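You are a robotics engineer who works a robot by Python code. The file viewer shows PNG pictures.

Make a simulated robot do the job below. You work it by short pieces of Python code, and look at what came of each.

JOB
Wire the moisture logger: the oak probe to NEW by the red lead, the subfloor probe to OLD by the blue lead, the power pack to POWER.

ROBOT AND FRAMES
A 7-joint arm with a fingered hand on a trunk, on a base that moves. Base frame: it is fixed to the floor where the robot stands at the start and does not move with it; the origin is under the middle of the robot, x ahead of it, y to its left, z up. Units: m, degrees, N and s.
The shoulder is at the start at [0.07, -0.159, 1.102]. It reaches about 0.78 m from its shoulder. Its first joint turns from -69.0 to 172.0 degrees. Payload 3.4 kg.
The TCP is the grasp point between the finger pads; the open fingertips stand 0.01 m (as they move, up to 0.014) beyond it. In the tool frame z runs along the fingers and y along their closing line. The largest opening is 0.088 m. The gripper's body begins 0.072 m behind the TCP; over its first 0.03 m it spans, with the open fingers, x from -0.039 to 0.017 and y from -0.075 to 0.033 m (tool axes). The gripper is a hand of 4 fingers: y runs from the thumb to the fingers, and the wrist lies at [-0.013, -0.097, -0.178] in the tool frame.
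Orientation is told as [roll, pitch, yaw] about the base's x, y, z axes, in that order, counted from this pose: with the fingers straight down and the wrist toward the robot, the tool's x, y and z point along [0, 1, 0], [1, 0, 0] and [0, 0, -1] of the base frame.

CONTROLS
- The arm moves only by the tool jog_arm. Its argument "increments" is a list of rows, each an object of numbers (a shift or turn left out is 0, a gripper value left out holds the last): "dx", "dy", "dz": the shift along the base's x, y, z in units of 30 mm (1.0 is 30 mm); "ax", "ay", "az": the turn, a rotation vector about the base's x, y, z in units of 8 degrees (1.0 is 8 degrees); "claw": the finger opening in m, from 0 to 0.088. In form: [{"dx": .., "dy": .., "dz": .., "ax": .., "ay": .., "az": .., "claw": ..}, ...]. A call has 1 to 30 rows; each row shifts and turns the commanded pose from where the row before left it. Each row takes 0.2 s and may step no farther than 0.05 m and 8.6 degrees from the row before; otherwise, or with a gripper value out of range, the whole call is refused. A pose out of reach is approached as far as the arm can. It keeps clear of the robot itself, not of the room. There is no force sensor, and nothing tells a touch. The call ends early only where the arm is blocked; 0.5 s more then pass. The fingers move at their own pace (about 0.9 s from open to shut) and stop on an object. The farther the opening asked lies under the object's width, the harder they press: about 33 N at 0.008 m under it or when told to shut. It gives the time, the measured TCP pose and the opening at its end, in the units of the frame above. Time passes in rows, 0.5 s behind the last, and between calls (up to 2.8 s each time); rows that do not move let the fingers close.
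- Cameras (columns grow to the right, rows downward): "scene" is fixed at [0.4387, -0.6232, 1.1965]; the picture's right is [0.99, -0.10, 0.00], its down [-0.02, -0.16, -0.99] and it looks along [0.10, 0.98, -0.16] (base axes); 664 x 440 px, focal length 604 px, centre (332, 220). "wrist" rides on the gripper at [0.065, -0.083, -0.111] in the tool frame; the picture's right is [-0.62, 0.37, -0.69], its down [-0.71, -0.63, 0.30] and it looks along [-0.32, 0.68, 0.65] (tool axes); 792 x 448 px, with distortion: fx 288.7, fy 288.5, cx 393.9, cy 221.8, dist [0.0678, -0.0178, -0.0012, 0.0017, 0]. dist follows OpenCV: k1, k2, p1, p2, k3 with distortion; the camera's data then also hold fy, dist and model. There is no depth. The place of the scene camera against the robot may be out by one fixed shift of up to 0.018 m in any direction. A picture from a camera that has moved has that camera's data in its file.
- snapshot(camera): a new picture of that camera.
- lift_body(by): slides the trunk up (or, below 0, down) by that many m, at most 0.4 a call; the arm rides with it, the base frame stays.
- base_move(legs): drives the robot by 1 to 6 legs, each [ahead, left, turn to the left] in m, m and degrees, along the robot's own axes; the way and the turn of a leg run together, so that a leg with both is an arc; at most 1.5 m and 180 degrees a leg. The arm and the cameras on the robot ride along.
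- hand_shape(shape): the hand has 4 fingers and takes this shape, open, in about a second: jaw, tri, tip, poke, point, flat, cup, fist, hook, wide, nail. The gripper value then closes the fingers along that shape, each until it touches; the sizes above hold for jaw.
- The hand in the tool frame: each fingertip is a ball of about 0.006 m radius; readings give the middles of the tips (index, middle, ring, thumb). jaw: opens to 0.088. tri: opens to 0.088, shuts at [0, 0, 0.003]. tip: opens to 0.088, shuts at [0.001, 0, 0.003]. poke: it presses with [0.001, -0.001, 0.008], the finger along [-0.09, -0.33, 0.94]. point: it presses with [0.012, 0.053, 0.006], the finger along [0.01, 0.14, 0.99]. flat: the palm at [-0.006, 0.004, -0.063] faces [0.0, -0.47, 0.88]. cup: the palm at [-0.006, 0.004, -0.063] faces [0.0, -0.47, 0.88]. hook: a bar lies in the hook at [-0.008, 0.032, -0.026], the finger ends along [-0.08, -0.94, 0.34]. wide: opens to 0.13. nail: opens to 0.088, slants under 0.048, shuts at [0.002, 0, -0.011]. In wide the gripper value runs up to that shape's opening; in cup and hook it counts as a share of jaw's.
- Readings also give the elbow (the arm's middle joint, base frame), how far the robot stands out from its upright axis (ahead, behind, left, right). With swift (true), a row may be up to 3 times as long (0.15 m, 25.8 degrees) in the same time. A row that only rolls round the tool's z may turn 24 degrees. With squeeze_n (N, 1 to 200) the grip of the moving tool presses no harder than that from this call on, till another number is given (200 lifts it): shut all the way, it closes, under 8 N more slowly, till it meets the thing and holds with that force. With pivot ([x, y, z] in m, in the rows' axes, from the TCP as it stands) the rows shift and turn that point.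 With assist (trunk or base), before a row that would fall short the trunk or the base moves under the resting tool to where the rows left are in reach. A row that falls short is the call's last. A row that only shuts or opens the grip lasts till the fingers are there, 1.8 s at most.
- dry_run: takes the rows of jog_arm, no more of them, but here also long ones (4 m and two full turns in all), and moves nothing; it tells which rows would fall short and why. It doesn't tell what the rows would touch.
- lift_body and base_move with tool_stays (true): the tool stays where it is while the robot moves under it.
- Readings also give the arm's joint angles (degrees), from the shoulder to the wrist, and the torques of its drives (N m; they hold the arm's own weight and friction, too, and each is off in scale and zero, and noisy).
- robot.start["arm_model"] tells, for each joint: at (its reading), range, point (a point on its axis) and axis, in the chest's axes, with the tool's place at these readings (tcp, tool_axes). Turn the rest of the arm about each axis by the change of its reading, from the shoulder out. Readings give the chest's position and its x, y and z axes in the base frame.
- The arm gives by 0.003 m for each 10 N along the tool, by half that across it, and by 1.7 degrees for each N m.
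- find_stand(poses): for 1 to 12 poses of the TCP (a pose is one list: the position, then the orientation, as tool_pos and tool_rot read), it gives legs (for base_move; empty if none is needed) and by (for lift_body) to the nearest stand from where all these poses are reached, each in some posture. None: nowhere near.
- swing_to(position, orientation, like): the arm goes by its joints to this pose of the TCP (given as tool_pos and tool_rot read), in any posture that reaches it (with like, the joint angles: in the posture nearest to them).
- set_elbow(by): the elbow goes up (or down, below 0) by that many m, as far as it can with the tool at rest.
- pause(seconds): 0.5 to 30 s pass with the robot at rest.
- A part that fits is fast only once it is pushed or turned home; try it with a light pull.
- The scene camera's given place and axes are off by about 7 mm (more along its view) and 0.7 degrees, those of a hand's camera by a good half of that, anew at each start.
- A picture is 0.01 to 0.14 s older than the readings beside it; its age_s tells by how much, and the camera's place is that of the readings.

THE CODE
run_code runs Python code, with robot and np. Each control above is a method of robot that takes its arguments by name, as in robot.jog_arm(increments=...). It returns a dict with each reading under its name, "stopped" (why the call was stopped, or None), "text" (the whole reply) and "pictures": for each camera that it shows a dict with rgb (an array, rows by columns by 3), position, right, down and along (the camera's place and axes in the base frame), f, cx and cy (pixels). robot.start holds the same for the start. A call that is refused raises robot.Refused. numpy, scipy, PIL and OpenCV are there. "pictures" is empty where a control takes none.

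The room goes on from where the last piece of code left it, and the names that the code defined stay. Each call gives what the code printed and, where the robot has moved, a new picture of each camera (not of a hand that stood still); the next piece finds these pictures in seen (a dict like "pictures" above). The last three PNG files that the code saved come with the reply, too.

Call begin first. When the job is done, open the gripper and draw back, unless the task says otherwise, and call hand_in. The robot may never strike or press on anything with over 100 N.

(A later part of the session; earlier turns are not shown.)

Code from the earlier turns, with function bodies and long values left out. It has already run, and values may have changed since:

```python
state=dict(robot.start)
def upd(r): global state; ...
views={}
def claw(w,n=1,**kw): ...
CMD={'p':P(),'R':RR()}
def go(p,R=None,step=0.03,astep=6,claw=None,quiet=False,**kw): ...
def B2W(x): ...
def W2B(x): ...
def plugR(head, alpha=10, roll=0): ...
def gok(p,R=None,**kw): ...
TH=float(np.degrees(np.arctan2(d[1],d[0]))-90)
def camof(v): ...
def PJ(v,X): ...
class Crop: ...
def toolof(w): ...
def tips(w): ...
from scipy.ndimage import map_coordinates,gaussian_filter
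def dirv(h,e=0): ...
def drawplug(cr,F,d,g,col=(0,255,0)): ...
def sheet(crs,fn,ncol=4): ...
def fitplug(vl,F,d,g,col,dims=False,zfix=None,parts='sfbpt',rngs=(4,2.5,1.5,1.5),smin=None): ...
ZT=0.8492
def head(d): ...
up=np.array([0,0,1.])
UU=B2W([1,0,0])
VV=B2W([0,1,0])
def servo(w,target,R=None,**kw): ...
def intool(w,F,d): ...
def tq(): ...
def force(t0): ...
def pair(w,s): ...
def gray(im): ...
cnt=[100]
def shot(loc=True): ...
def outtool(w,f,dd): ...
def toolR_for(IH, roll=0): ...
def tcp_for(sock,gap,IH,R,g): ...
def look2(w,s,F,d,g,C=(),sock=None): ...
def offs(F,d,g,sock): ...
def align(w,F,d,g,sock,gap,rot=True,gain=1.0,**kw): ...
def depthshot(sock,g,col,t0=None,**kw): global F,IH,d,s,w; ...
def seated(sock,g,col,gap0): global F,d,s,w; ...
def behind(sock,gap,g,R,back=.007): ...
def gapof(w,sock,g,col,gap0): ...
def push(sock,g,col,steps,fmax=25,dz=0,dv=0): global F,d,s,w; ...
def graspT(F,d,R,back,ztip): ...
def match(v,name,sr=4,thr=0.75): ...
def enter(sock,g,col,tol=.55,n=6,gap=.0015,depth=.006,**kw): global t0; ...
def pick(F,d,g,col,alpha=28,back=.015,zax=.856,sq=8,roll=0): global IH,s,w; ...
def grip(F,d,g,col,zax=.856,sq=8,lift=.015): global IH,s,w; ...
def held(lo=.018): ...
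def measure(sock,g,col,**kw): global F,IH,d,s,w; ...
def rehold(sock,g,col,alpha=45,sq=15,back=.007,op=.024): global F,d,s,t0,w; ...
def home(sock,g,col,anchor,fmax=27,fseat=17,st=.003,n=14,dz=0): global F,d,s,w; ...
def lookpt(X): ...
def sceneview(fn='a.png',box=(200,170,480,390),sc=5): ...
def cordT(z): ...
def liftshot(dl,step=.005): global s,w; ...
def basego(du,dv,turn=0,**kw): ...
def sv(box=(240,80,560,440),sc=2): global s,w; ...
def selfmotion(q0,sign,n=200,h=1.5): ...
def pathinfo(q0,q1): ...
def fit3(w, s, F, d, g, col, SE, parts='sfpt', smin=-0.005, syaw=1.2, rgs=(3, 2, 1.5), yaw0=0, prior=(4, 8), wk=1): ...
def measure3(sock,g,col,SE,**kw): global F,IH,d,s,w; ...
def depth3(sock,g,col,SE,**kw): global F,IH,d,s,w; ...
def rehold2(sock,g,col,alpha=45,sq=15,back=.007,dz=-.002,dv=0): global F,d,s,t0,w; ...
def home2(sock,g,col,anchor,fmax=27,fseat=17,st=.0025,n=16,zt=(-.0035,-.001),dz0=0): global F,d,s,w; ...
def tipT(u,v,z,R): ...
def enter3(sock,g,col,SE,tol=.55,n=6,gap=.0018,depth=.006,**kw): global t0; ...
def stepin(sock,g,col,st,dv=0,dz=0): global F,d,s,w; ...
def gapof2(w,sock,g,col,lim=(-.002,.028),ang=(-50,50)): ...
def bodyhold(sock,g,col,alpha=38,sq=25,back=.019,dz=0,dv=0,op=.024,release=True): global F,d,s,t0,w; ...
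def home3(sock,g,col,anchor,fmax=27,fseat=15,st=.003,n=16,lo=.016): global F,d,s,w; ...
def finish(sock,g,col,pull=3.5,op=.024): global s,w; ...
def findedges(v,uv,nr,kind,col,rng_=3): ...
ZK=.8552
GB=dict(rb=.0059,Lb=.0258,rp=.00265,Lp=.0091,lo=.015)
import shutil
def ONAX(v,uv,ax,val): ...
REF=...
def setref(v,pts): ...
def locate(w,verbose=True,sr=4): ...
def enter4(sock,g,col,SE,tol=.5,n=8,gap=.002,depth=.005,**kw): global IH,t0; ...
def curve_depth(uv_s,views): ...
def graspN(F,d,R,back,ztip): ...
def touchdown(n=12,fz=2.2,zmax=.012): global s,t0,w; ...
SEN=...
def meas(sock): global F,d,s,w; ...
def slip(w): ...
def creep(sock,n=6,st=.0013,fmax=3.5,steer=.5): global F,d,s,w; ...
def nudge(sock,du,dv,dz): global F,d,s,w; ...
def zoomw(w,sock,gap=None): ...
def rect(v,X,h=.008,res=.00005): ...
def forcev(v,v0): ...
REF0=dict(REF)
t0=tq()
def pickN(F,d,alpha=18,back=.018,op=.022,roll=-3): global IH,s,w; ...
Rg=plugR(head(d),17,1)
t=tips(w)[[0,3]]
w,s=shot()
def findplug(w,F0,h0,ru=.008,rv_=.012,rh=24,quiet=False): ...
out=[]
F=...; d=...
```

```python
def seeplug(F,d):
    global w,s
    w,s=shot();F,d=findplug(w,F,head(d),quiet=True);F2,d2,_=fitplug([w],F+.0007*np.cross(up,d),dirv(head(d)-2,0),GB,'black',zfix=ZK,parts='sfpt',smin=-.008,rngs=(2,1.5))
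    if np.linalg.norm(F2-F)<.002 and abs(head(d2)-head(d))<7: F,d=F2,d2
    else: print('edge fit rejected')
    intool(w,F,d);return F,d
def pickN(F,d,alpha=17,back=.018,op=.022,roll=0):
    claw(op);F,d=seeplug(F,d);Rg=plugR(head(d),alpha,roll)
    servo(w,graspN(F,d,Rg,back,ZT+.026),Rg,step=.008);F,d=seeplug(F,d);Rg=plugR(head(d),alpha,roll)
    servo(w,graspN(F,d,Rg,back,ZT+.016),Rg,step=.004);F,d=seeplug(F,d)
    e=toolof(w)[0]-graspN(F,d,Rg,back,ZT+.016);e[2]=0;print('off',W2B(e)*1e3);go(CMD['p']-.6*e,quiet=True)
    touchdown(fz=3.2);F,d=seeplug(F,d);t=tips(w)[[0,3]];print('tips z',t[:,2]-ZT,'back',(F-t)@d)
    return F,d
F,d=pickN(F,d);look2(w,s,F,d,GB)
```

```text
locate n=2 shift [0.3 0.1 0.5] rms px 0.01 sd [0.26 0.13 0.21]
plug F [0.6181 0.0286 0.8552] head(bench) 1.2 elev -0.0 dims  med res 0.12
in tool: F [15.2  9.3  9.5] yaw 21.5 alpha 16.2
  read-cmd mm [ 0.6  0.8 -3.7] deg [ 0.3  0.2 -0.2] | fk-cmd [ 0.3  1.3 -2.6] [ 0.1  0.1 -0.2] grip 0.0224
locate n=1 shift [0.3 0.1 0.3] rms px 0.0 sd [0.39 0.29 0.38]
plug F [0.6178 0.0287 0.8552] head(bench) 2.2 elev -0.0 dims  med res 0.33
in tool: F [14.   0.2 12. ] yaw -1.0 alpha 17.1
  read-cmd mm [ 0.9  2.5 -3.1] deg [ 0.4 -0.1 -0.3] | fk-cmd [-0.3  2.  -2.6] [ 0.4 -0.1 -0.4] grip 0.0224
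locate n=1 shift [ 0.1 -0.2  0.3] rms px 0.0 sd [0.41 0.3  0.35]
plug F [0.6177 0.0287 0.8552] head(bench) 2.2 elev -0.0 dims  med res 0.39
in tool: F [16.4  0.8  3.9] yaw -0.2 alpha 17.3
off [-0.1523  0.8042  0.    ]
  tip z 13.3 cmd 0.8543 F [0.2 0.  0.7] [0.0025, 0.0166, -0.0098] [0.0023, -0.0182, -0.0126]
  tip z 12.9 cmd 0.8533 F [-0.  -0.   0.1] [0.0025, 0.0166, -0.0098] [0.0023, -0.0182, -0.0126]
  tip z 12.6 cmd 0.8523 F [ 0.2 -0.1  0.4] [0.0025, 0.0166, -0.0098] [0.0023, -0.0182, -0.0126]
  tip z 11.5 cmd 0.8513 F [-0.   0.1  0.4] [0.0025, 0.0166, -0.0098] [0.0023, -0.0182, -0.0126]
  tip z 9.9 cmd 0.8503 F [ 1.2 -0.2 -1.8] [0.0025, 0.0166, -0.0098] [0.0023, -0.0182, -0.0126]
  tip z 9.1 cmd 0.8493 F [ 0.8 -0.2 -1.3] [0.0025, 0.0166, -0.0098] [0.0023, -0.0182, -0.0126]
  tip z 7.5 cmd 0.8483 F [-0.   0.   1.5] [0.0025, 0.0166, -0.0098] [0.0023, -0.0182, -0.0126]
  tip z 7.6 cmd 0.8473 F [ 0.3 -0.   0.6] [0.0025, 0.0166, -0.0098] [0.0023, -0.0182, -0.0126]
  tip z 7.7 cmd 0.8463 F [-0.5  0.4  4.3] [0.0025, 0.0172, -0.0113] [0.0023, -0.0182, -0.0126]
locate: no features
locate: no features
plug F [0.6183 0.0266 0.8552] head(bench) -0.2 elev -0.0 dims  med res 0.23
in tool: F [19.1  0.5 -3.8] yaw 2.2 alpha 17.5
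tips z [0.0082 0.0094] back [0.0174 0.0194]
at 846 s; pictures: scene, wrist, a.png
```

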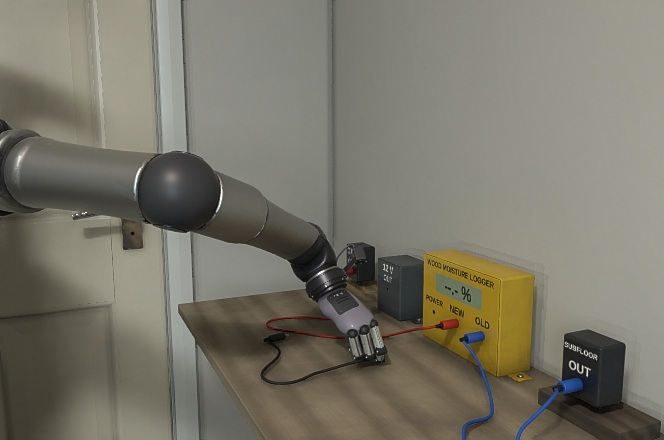

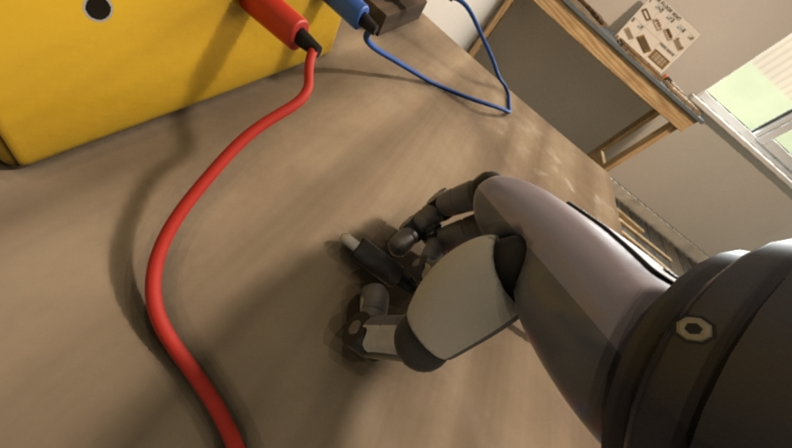

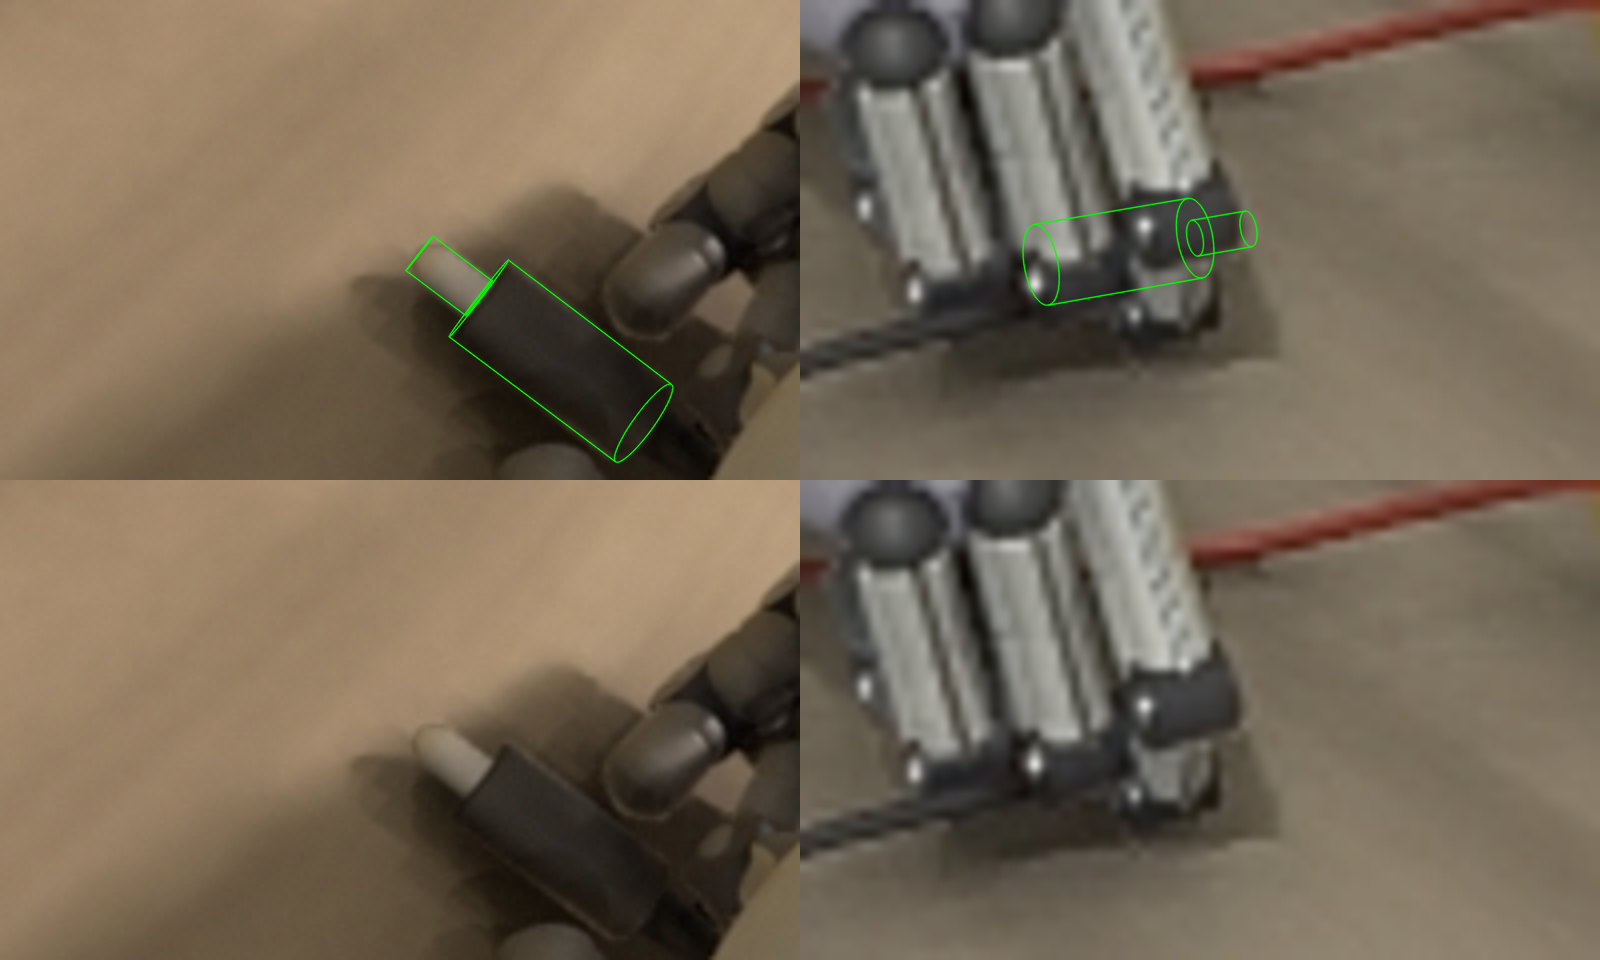

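```python
def gripN():
    global w,s
    ims=[]
    claw(0.0,squeeze_n=6);print(state['grip_width'],state['fingertips'],W2B(force(t0)).round(1));w,s=shot(False);ims.append(pair(w,s))
    for sq in(12,18,25):
        f=force(t0)
        if f[2]<4: go(CMD['p']-.0008*up,quiet=True)
        upd(robot.jog_arm(increments=[{}]*2,squeeze_n=sq));w,s=shot(False);print(sq,state['grip_width'],state['fingertips'][0],state['fingertips'][3],W2B(force(t0)).round(1),tips(w)[[0,3],2]-ZT);ims.append(pair(w,s))
    sheet(ims,'b.png',1)
gripN();F,d=seeplug(F,d);IH=intool(w,F,d);look2(w,s,F,d,GB)
```

```text
0.0106 [[0.0032, 0.0088, -0.0098], [-0.0077, -0.0028, -0.0389], [-0.0209, -0.0063, -0.0459], [0.0028, -0.0135, -0.0125]] [0.4 0.5 2.8]
12 0.0072 [0.0031, 0.0066, -0.0109] [0.0016, -0.0116, -0.0121] [ 0.4 -0.2  2.6] [0.0069 0.0077]
18 0.0065 [0.0031, 0.0066, -0.0109] [0.0021, -0.0113, -0.0126] [ 2.2 -0.9  2.8] [0.0069 0.0082]
25 0.0064 [0.0031, 0.0066, -0.0109] [0.0021, -0.0113, -0.0126] [ 1.7 -0.8  5.8] [0.0068 0.0081]
locate: no features
plug F [0.6166 0.0313 0.8552] head(bench) 4.4 elev -0.0 dims  med res 0.31
in tool: F [18.3 -2.7 -5.3] yaw -2.3 alpha 17.5
in tool: F [18.3 -2.7 -5.3] yaw -2.3 alpha 17.5
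at 851 s; pictures: scene, wrist, b.png, a.png
```

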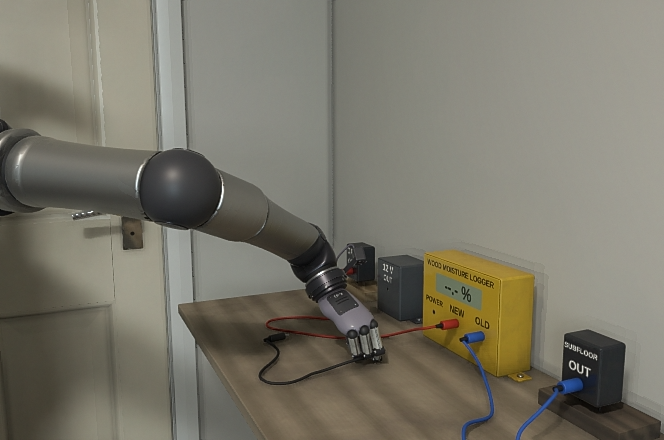

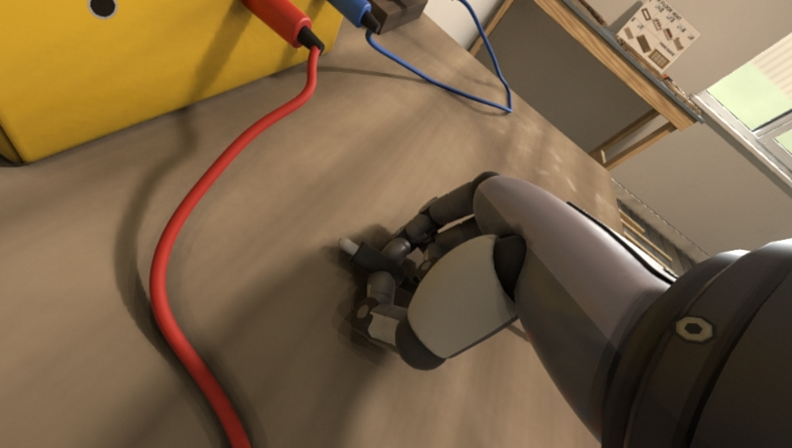

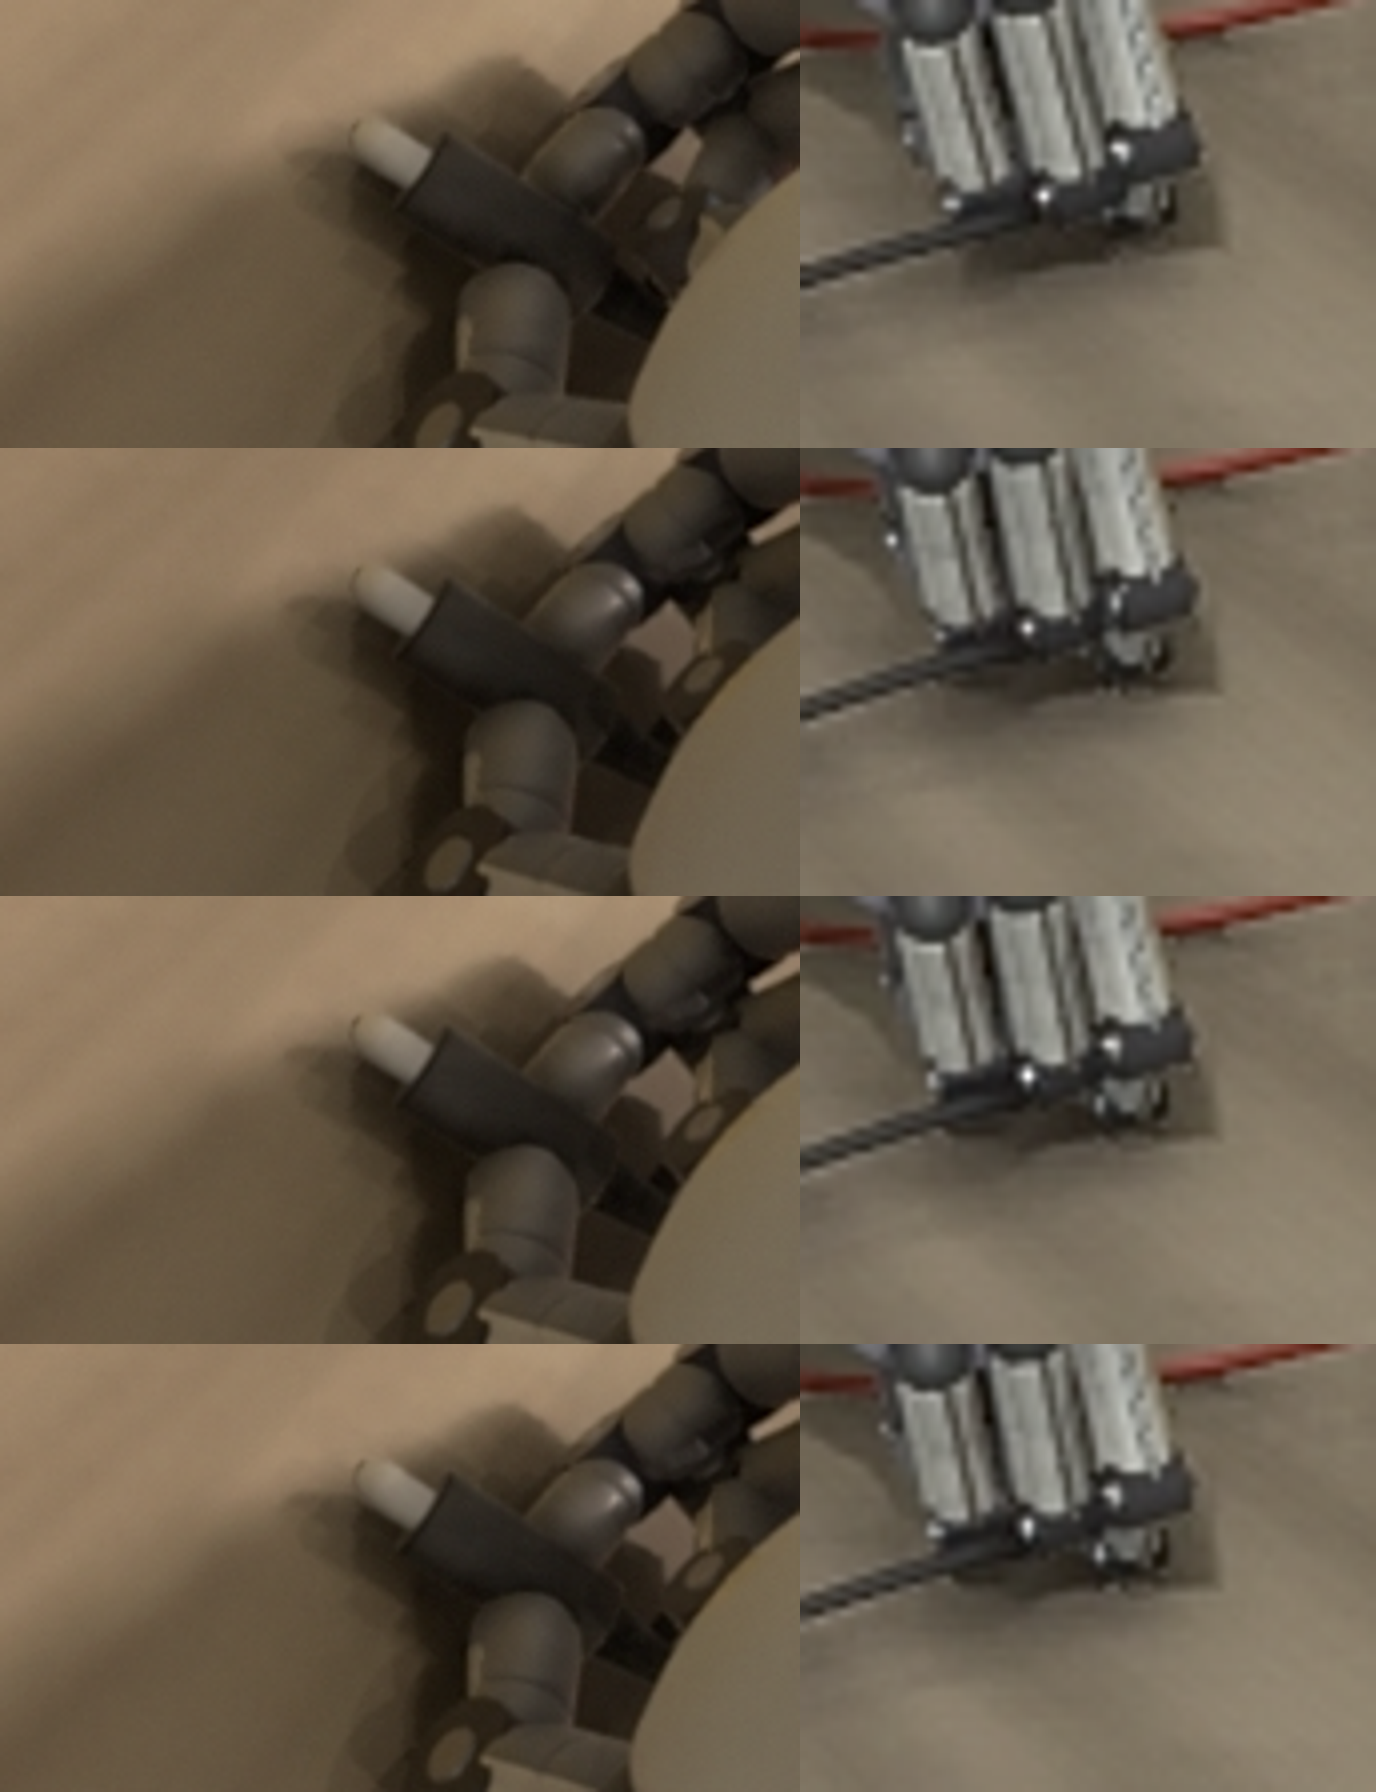

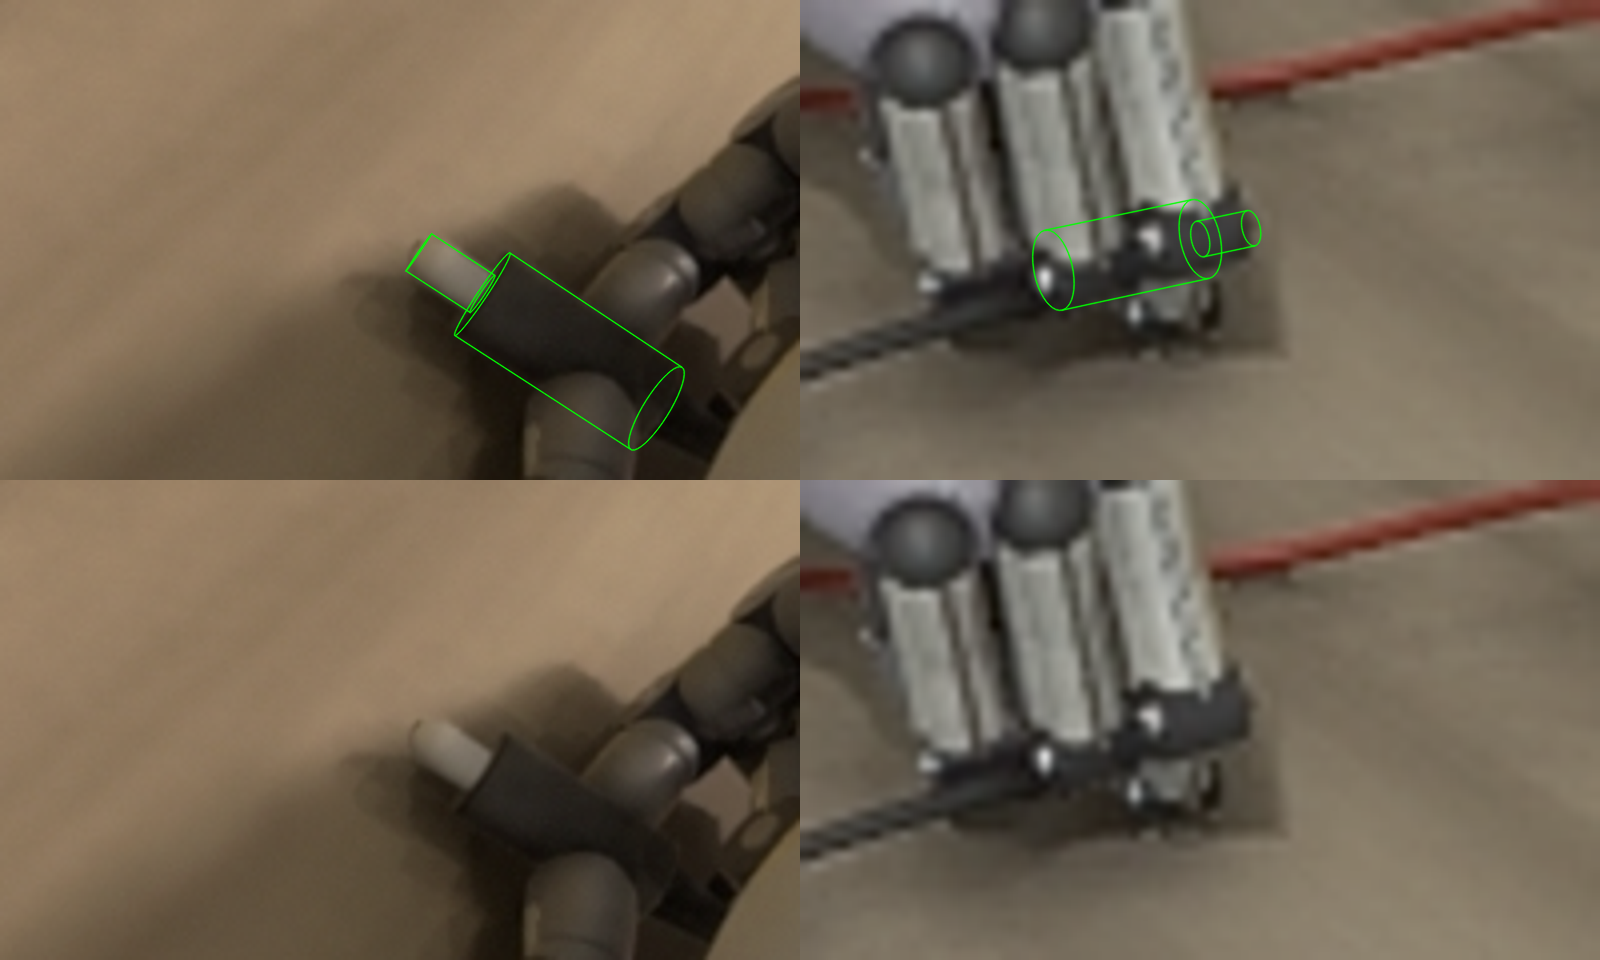

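```python
go(CMD['p']+.010*up,step=.003,quiet=True);print(state['grip_width'],state['fingertips'][0],state['fingertips'][3]);upd(robot.pause(seconds=2));print(state['grip_width'],state['fingertips'][0],state['fingertips'][3]);w,s=shot(False);print(slip(w));held(.016)
assert state['grip_width']>.0025
gok(CMD['p']+.02*up,step=.006,quiet=True);Rv=plugR(TH-30,20);gok(B2W([.613,.003,.877]),Rv,step=.008,astep=4);w,s=shot();print(state['grip_width'],state['fingertips'][0],state['fingertips'][3])
F,d=outtool(w,*IH);F,d,C=fit3(w,s,F,d,GB,'black',SEN,syaw=3,yaw0=-2.5,rgs=(3,2,1.5));IH2=intool(w,F,d);look2(w,s,F,d,GB,C)
```

```text
0.0045 [0.0037, 0.0067, -0.0106] [0.0012, -0.011, -0.0118]
0.0045 [0.0037, 0.0067, -0.0106] [0.0012, -0.011, -0.0118]
[-2.7  2.4]
  read-cmd mm [ 0.8  2.3 -2.3] deg [ 0.2  0.1 -0.2] | fk-cmd [-0.6  2.5  0.1] [ 0.2  0.  -0.3] grip 0.0045
locate n=1 shift [ 0.2 -0.4  0.5] rms px 0.0 sd [0.23 0.39 0.41]
0.0045 [0.0037, 0.0067, -0.0106] [0.0012, -0.011, -0.0118]
fit F [ 0.6298 -0.0004  0.8859] head -24.1 elev -0.6 scene res [('b', -0.5, 1.0), ('b', -0.6, 1.0), ('b', -0.7, 1.0), ('b', -1.6, 1.0), ('b', -1.2, 1.0), ('b', -1.1, 1.0), ('b', 0.4, 1.0), ('b', -0.8, 1.0)]
in tool: F [18.9 -4.1 -4. ] yaw -6.1 alpha 20.5
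at 858 s; pictures: scene, wrist, a.png
```

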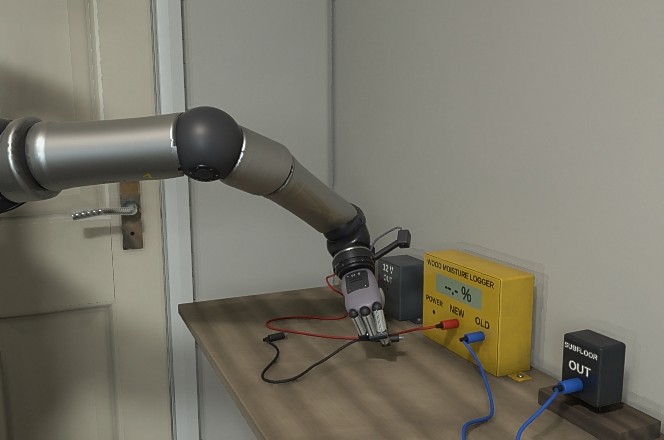

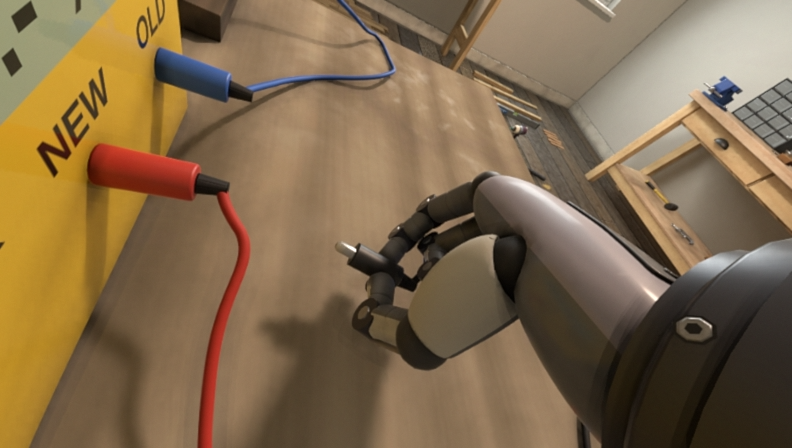

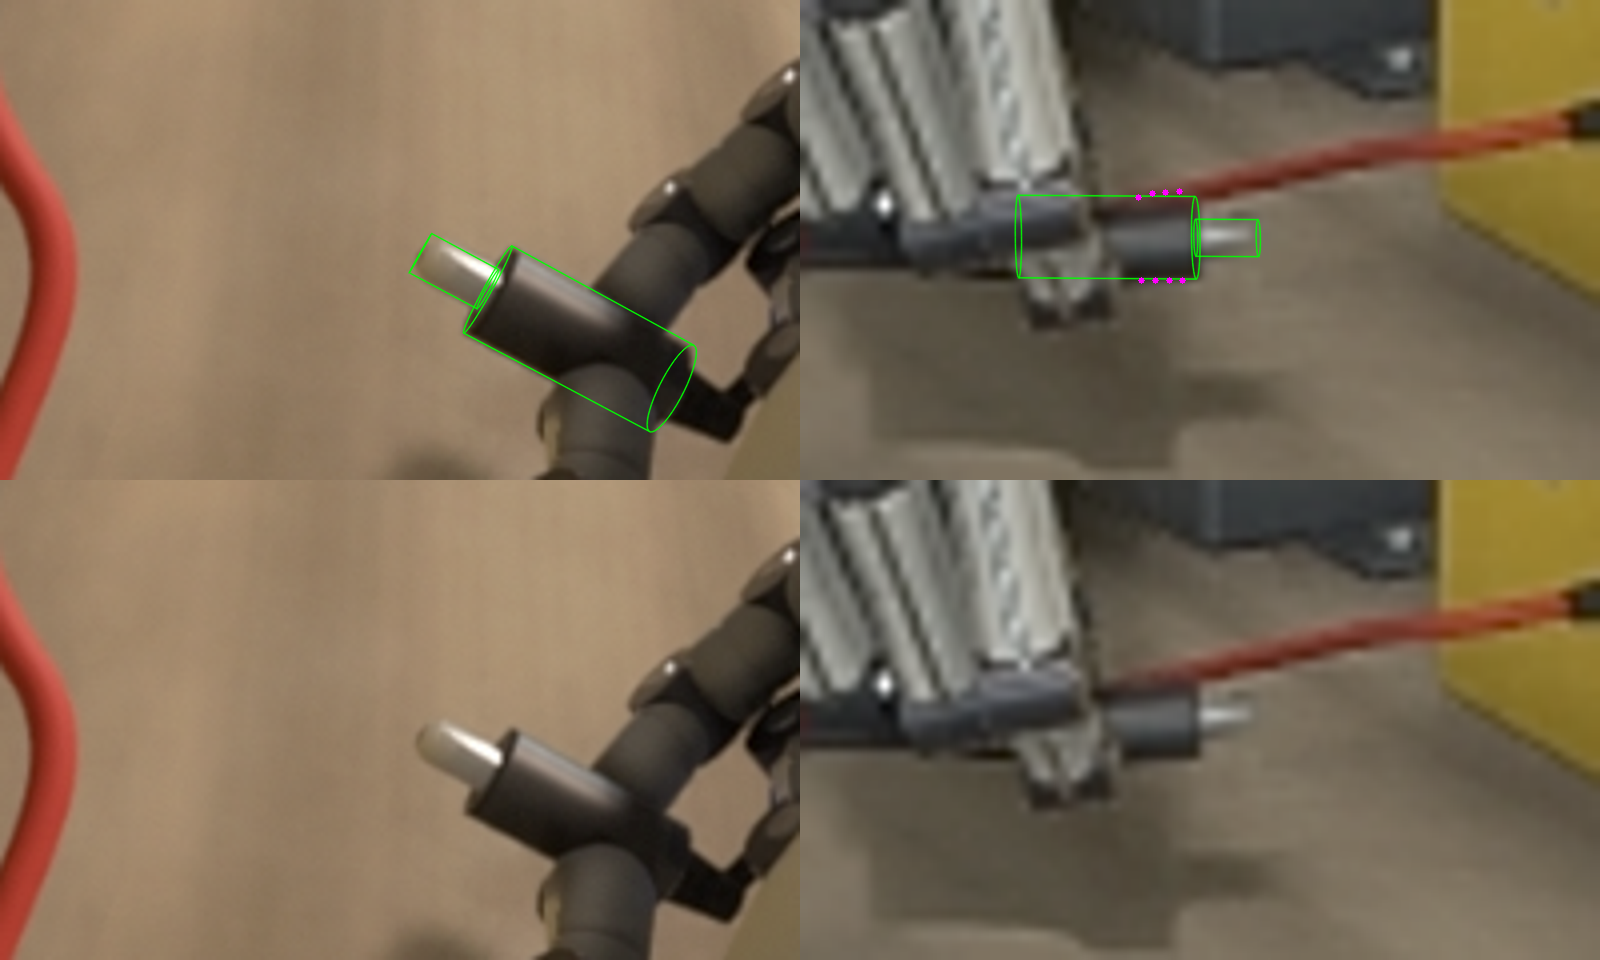

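```python
IH=IH2
gok(B2W([.613,.003,.868]),Rv,step=.005,quiet=True);w,s=shot();F,d=outtool(w,*IH);F,d,C=fit3(w,s,F,d,GB,'black',SEN+[('b',1,-.010),('b',-1,-.010)],syaw=3,yaw0=-6,rgs=(3,2,1.5));IH=intool(w,F,d);look2(w,s,F,d,GB,C);shutil.copy('a.png','b.png')
gok(B2W([.633,.035,.895]),Rv,step=.008,astep=4,quiet=True);w,s=shot();F,d=outtool(w,*IH);look2(w,s,F,d,GB);print(slip(w))
```

```text
locate: no features
fit F [ 0.6299 -0.0005  0.8762] head -21.0 elev 3.7 scene res [('b', 0.8, 1.0), ('b', -0.0, 1.0), ('b', -0.5, 1.0), ('b', -0.4, 1.0), ('b', -0.9, 1.0), ('b', -1.2, 0.9), ('b', 0.3, 0.7), ('b', -0.4, 1.0), ('b', -0.4, 1.0), ('b', 1.2, 1.0)]
in tool: F [18.8 -4.5 -4.7] yaw -9.1 alpha 16.2
locate n=6 shift [ 0.3  0.1 -0.4] rms px 0.08 sd [0.03 0.07 0.1 ]
[0.3 0. ]
at 861 s; pictures: scene, wrist, b.png, a.png
```

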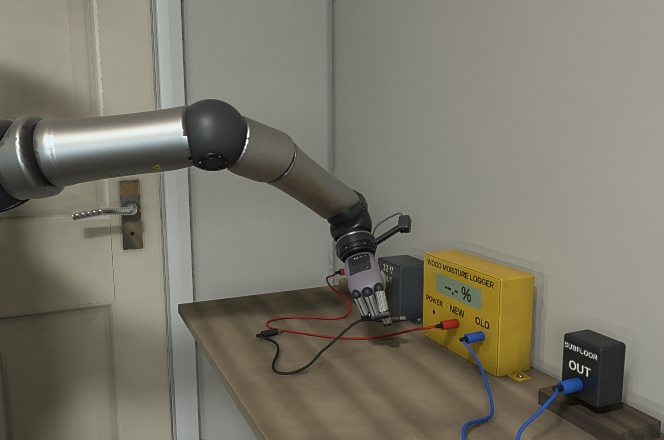

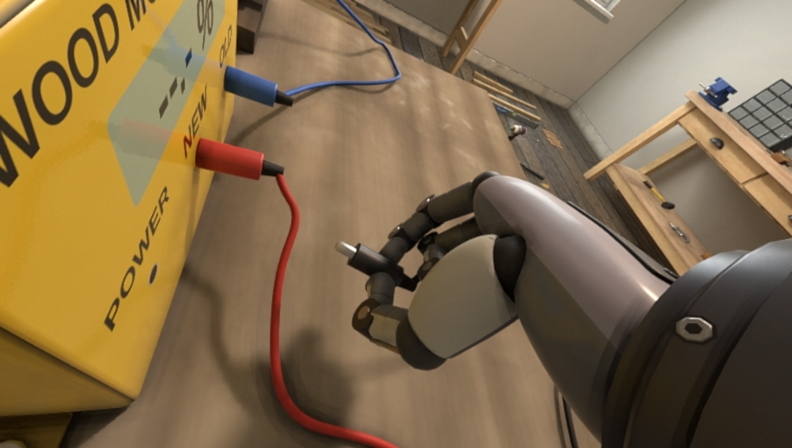

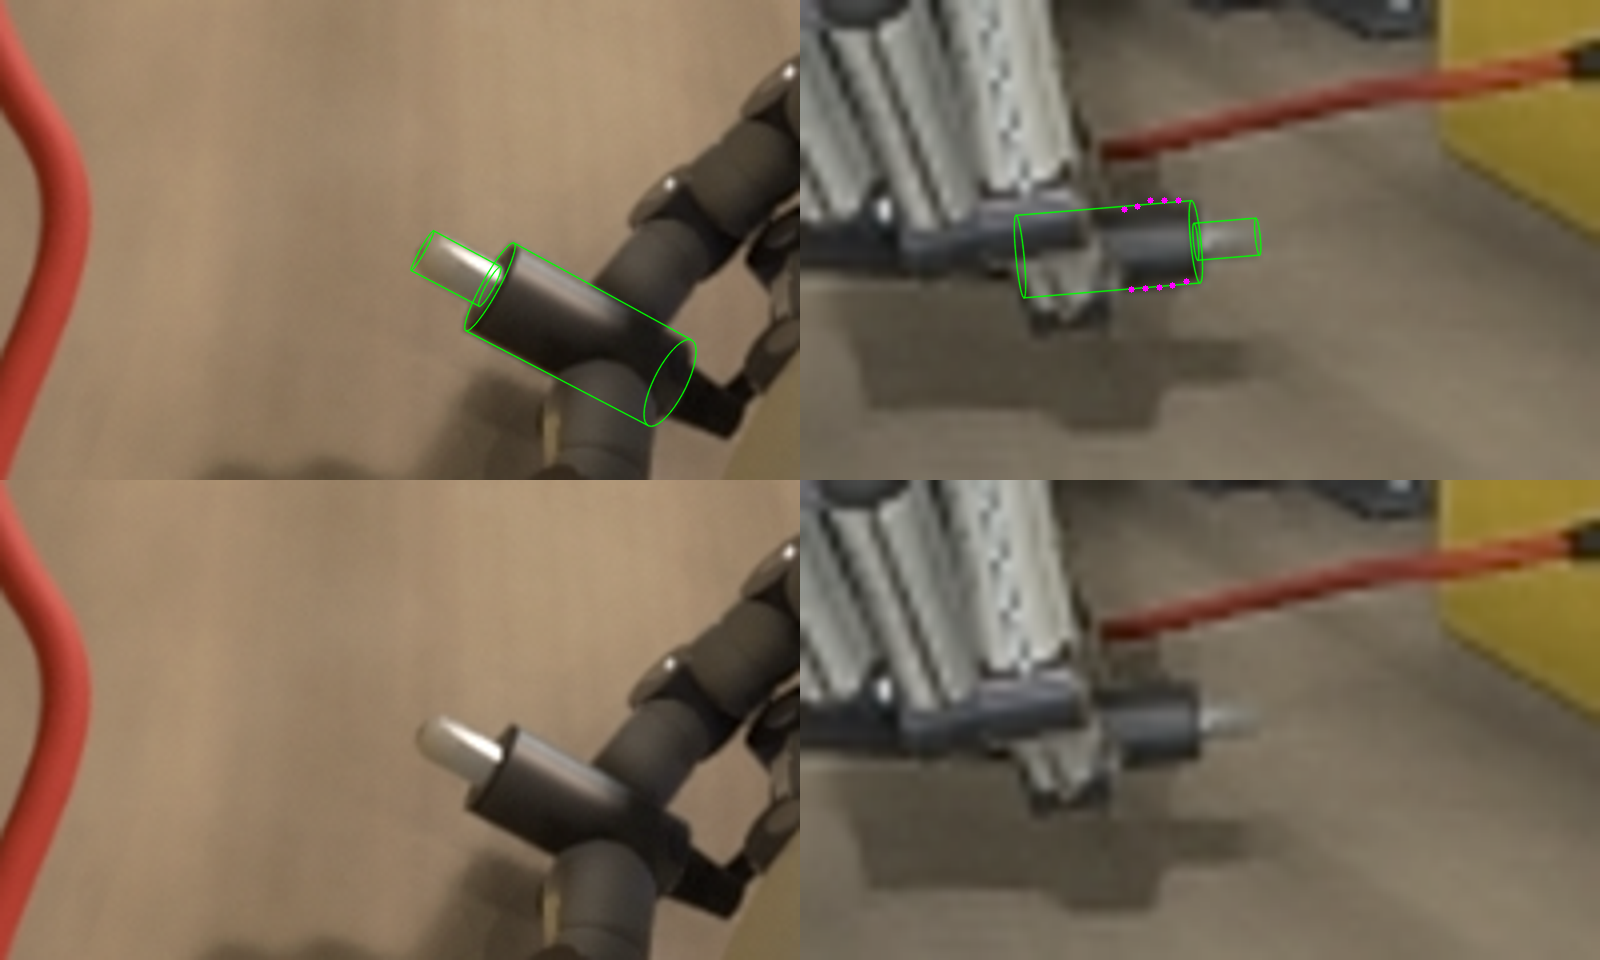

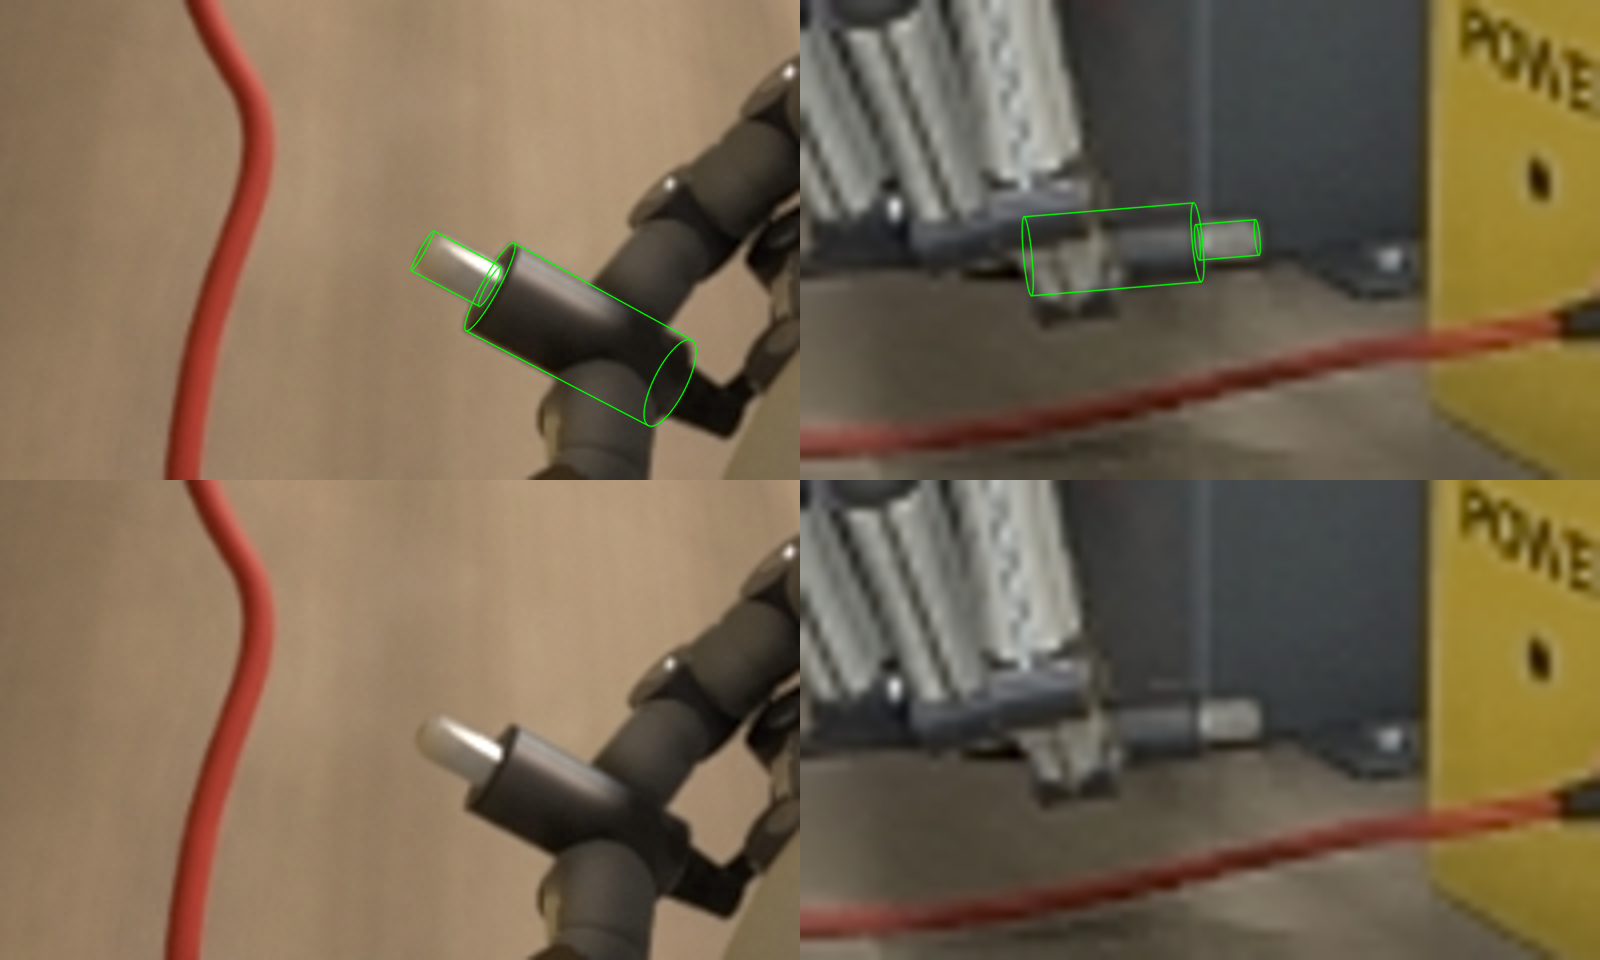

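```python
def mkIH(f,yaw,al): y,a=np.radians([yaw,al]);return np.array(f)*1e-3,np.array([np.cos(y)*np.cos(a),np.sin(y),np.cos(y)*np.sin(a)])
IH=mkIH([18.8,-4.45,-4.65],-8,17.7);Ri=toolR_for(IH)
gok(tcp_for('POWER',.045,IH,Ri,GB),Ri,step=.006,astep=4);e=meas('POWER')
align(w,F,d,GB,'POWER',.028,rot=True,step=.004);e=meas('POWER');t0=tq()
align(w,F,d,GB,'POWER',.017,rot=False,step=.003);e=meas('POWER');print(W2B(force(t0)).round(1),slip(w),W2B(camof(w)[0]),head(d)-TH,d[2])
p1=toolof(w)[0];REF.update(REF0);locate(w);print('landmark vs label',W2B(toolof(w)[0]-p1)*1e3)
```

```text
read-cmd mm [ 0.4 -1.8 -3.3] deg [ 0.3 -0.  -0.1] | fk-cmd [ 0.   1.  -0.1] [ 0.3 -0.3 -0.1] grip 0.0045
locate n=6 shift [ 0.7  0.  -0.2] rms px 0.08 sd [0.06 0.12 0.15]
tip-socket mm (u,v,z) [-44.45  -1.01  -2.19]
  read-cmd mm [ 2.3  0.1 -3.1] deg [ 0.5 -0.2 -0.2] | fk-cmd [-0.3  1.7 -0.9] [ 0.3 -0.3 -0.2] grip 0.0045
locate n=7 shift [ 0.   0.3 -0.1] rms px 0.19 sd [0.04 0.1  0.1 ]
tip-socket mm (u,v,z) [-27.7    1.17  -0.11]
  read-cmd mm [ 1.8  1.7 -2. ] deg [ 0.5 -0.2 -0.3] | fk-cmd [ 0.1  2.5 -0.5] [ 0.4 -0.3 -0.3] grip 0.0045
locate: no features
tip-socket mm (u,v,z) [-16.71   0.76   0.8 ]
[-0.2  0.5  0.9] [0.1 0. ] [0.7146 0.1226 1.017 ] -0.19225117099881572 0.0025979174455530237
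landmarks n=9 shift [ 0.5 -0.1 -0.4] res px [0.3 0.3 0.3 0.5 0.1 0.1 0.2 0.2 0.1]
landmark vs label [ 0.5165 -0.1074 -0.3961]
at 866 s; pictures: scene, wrist, a.png
```

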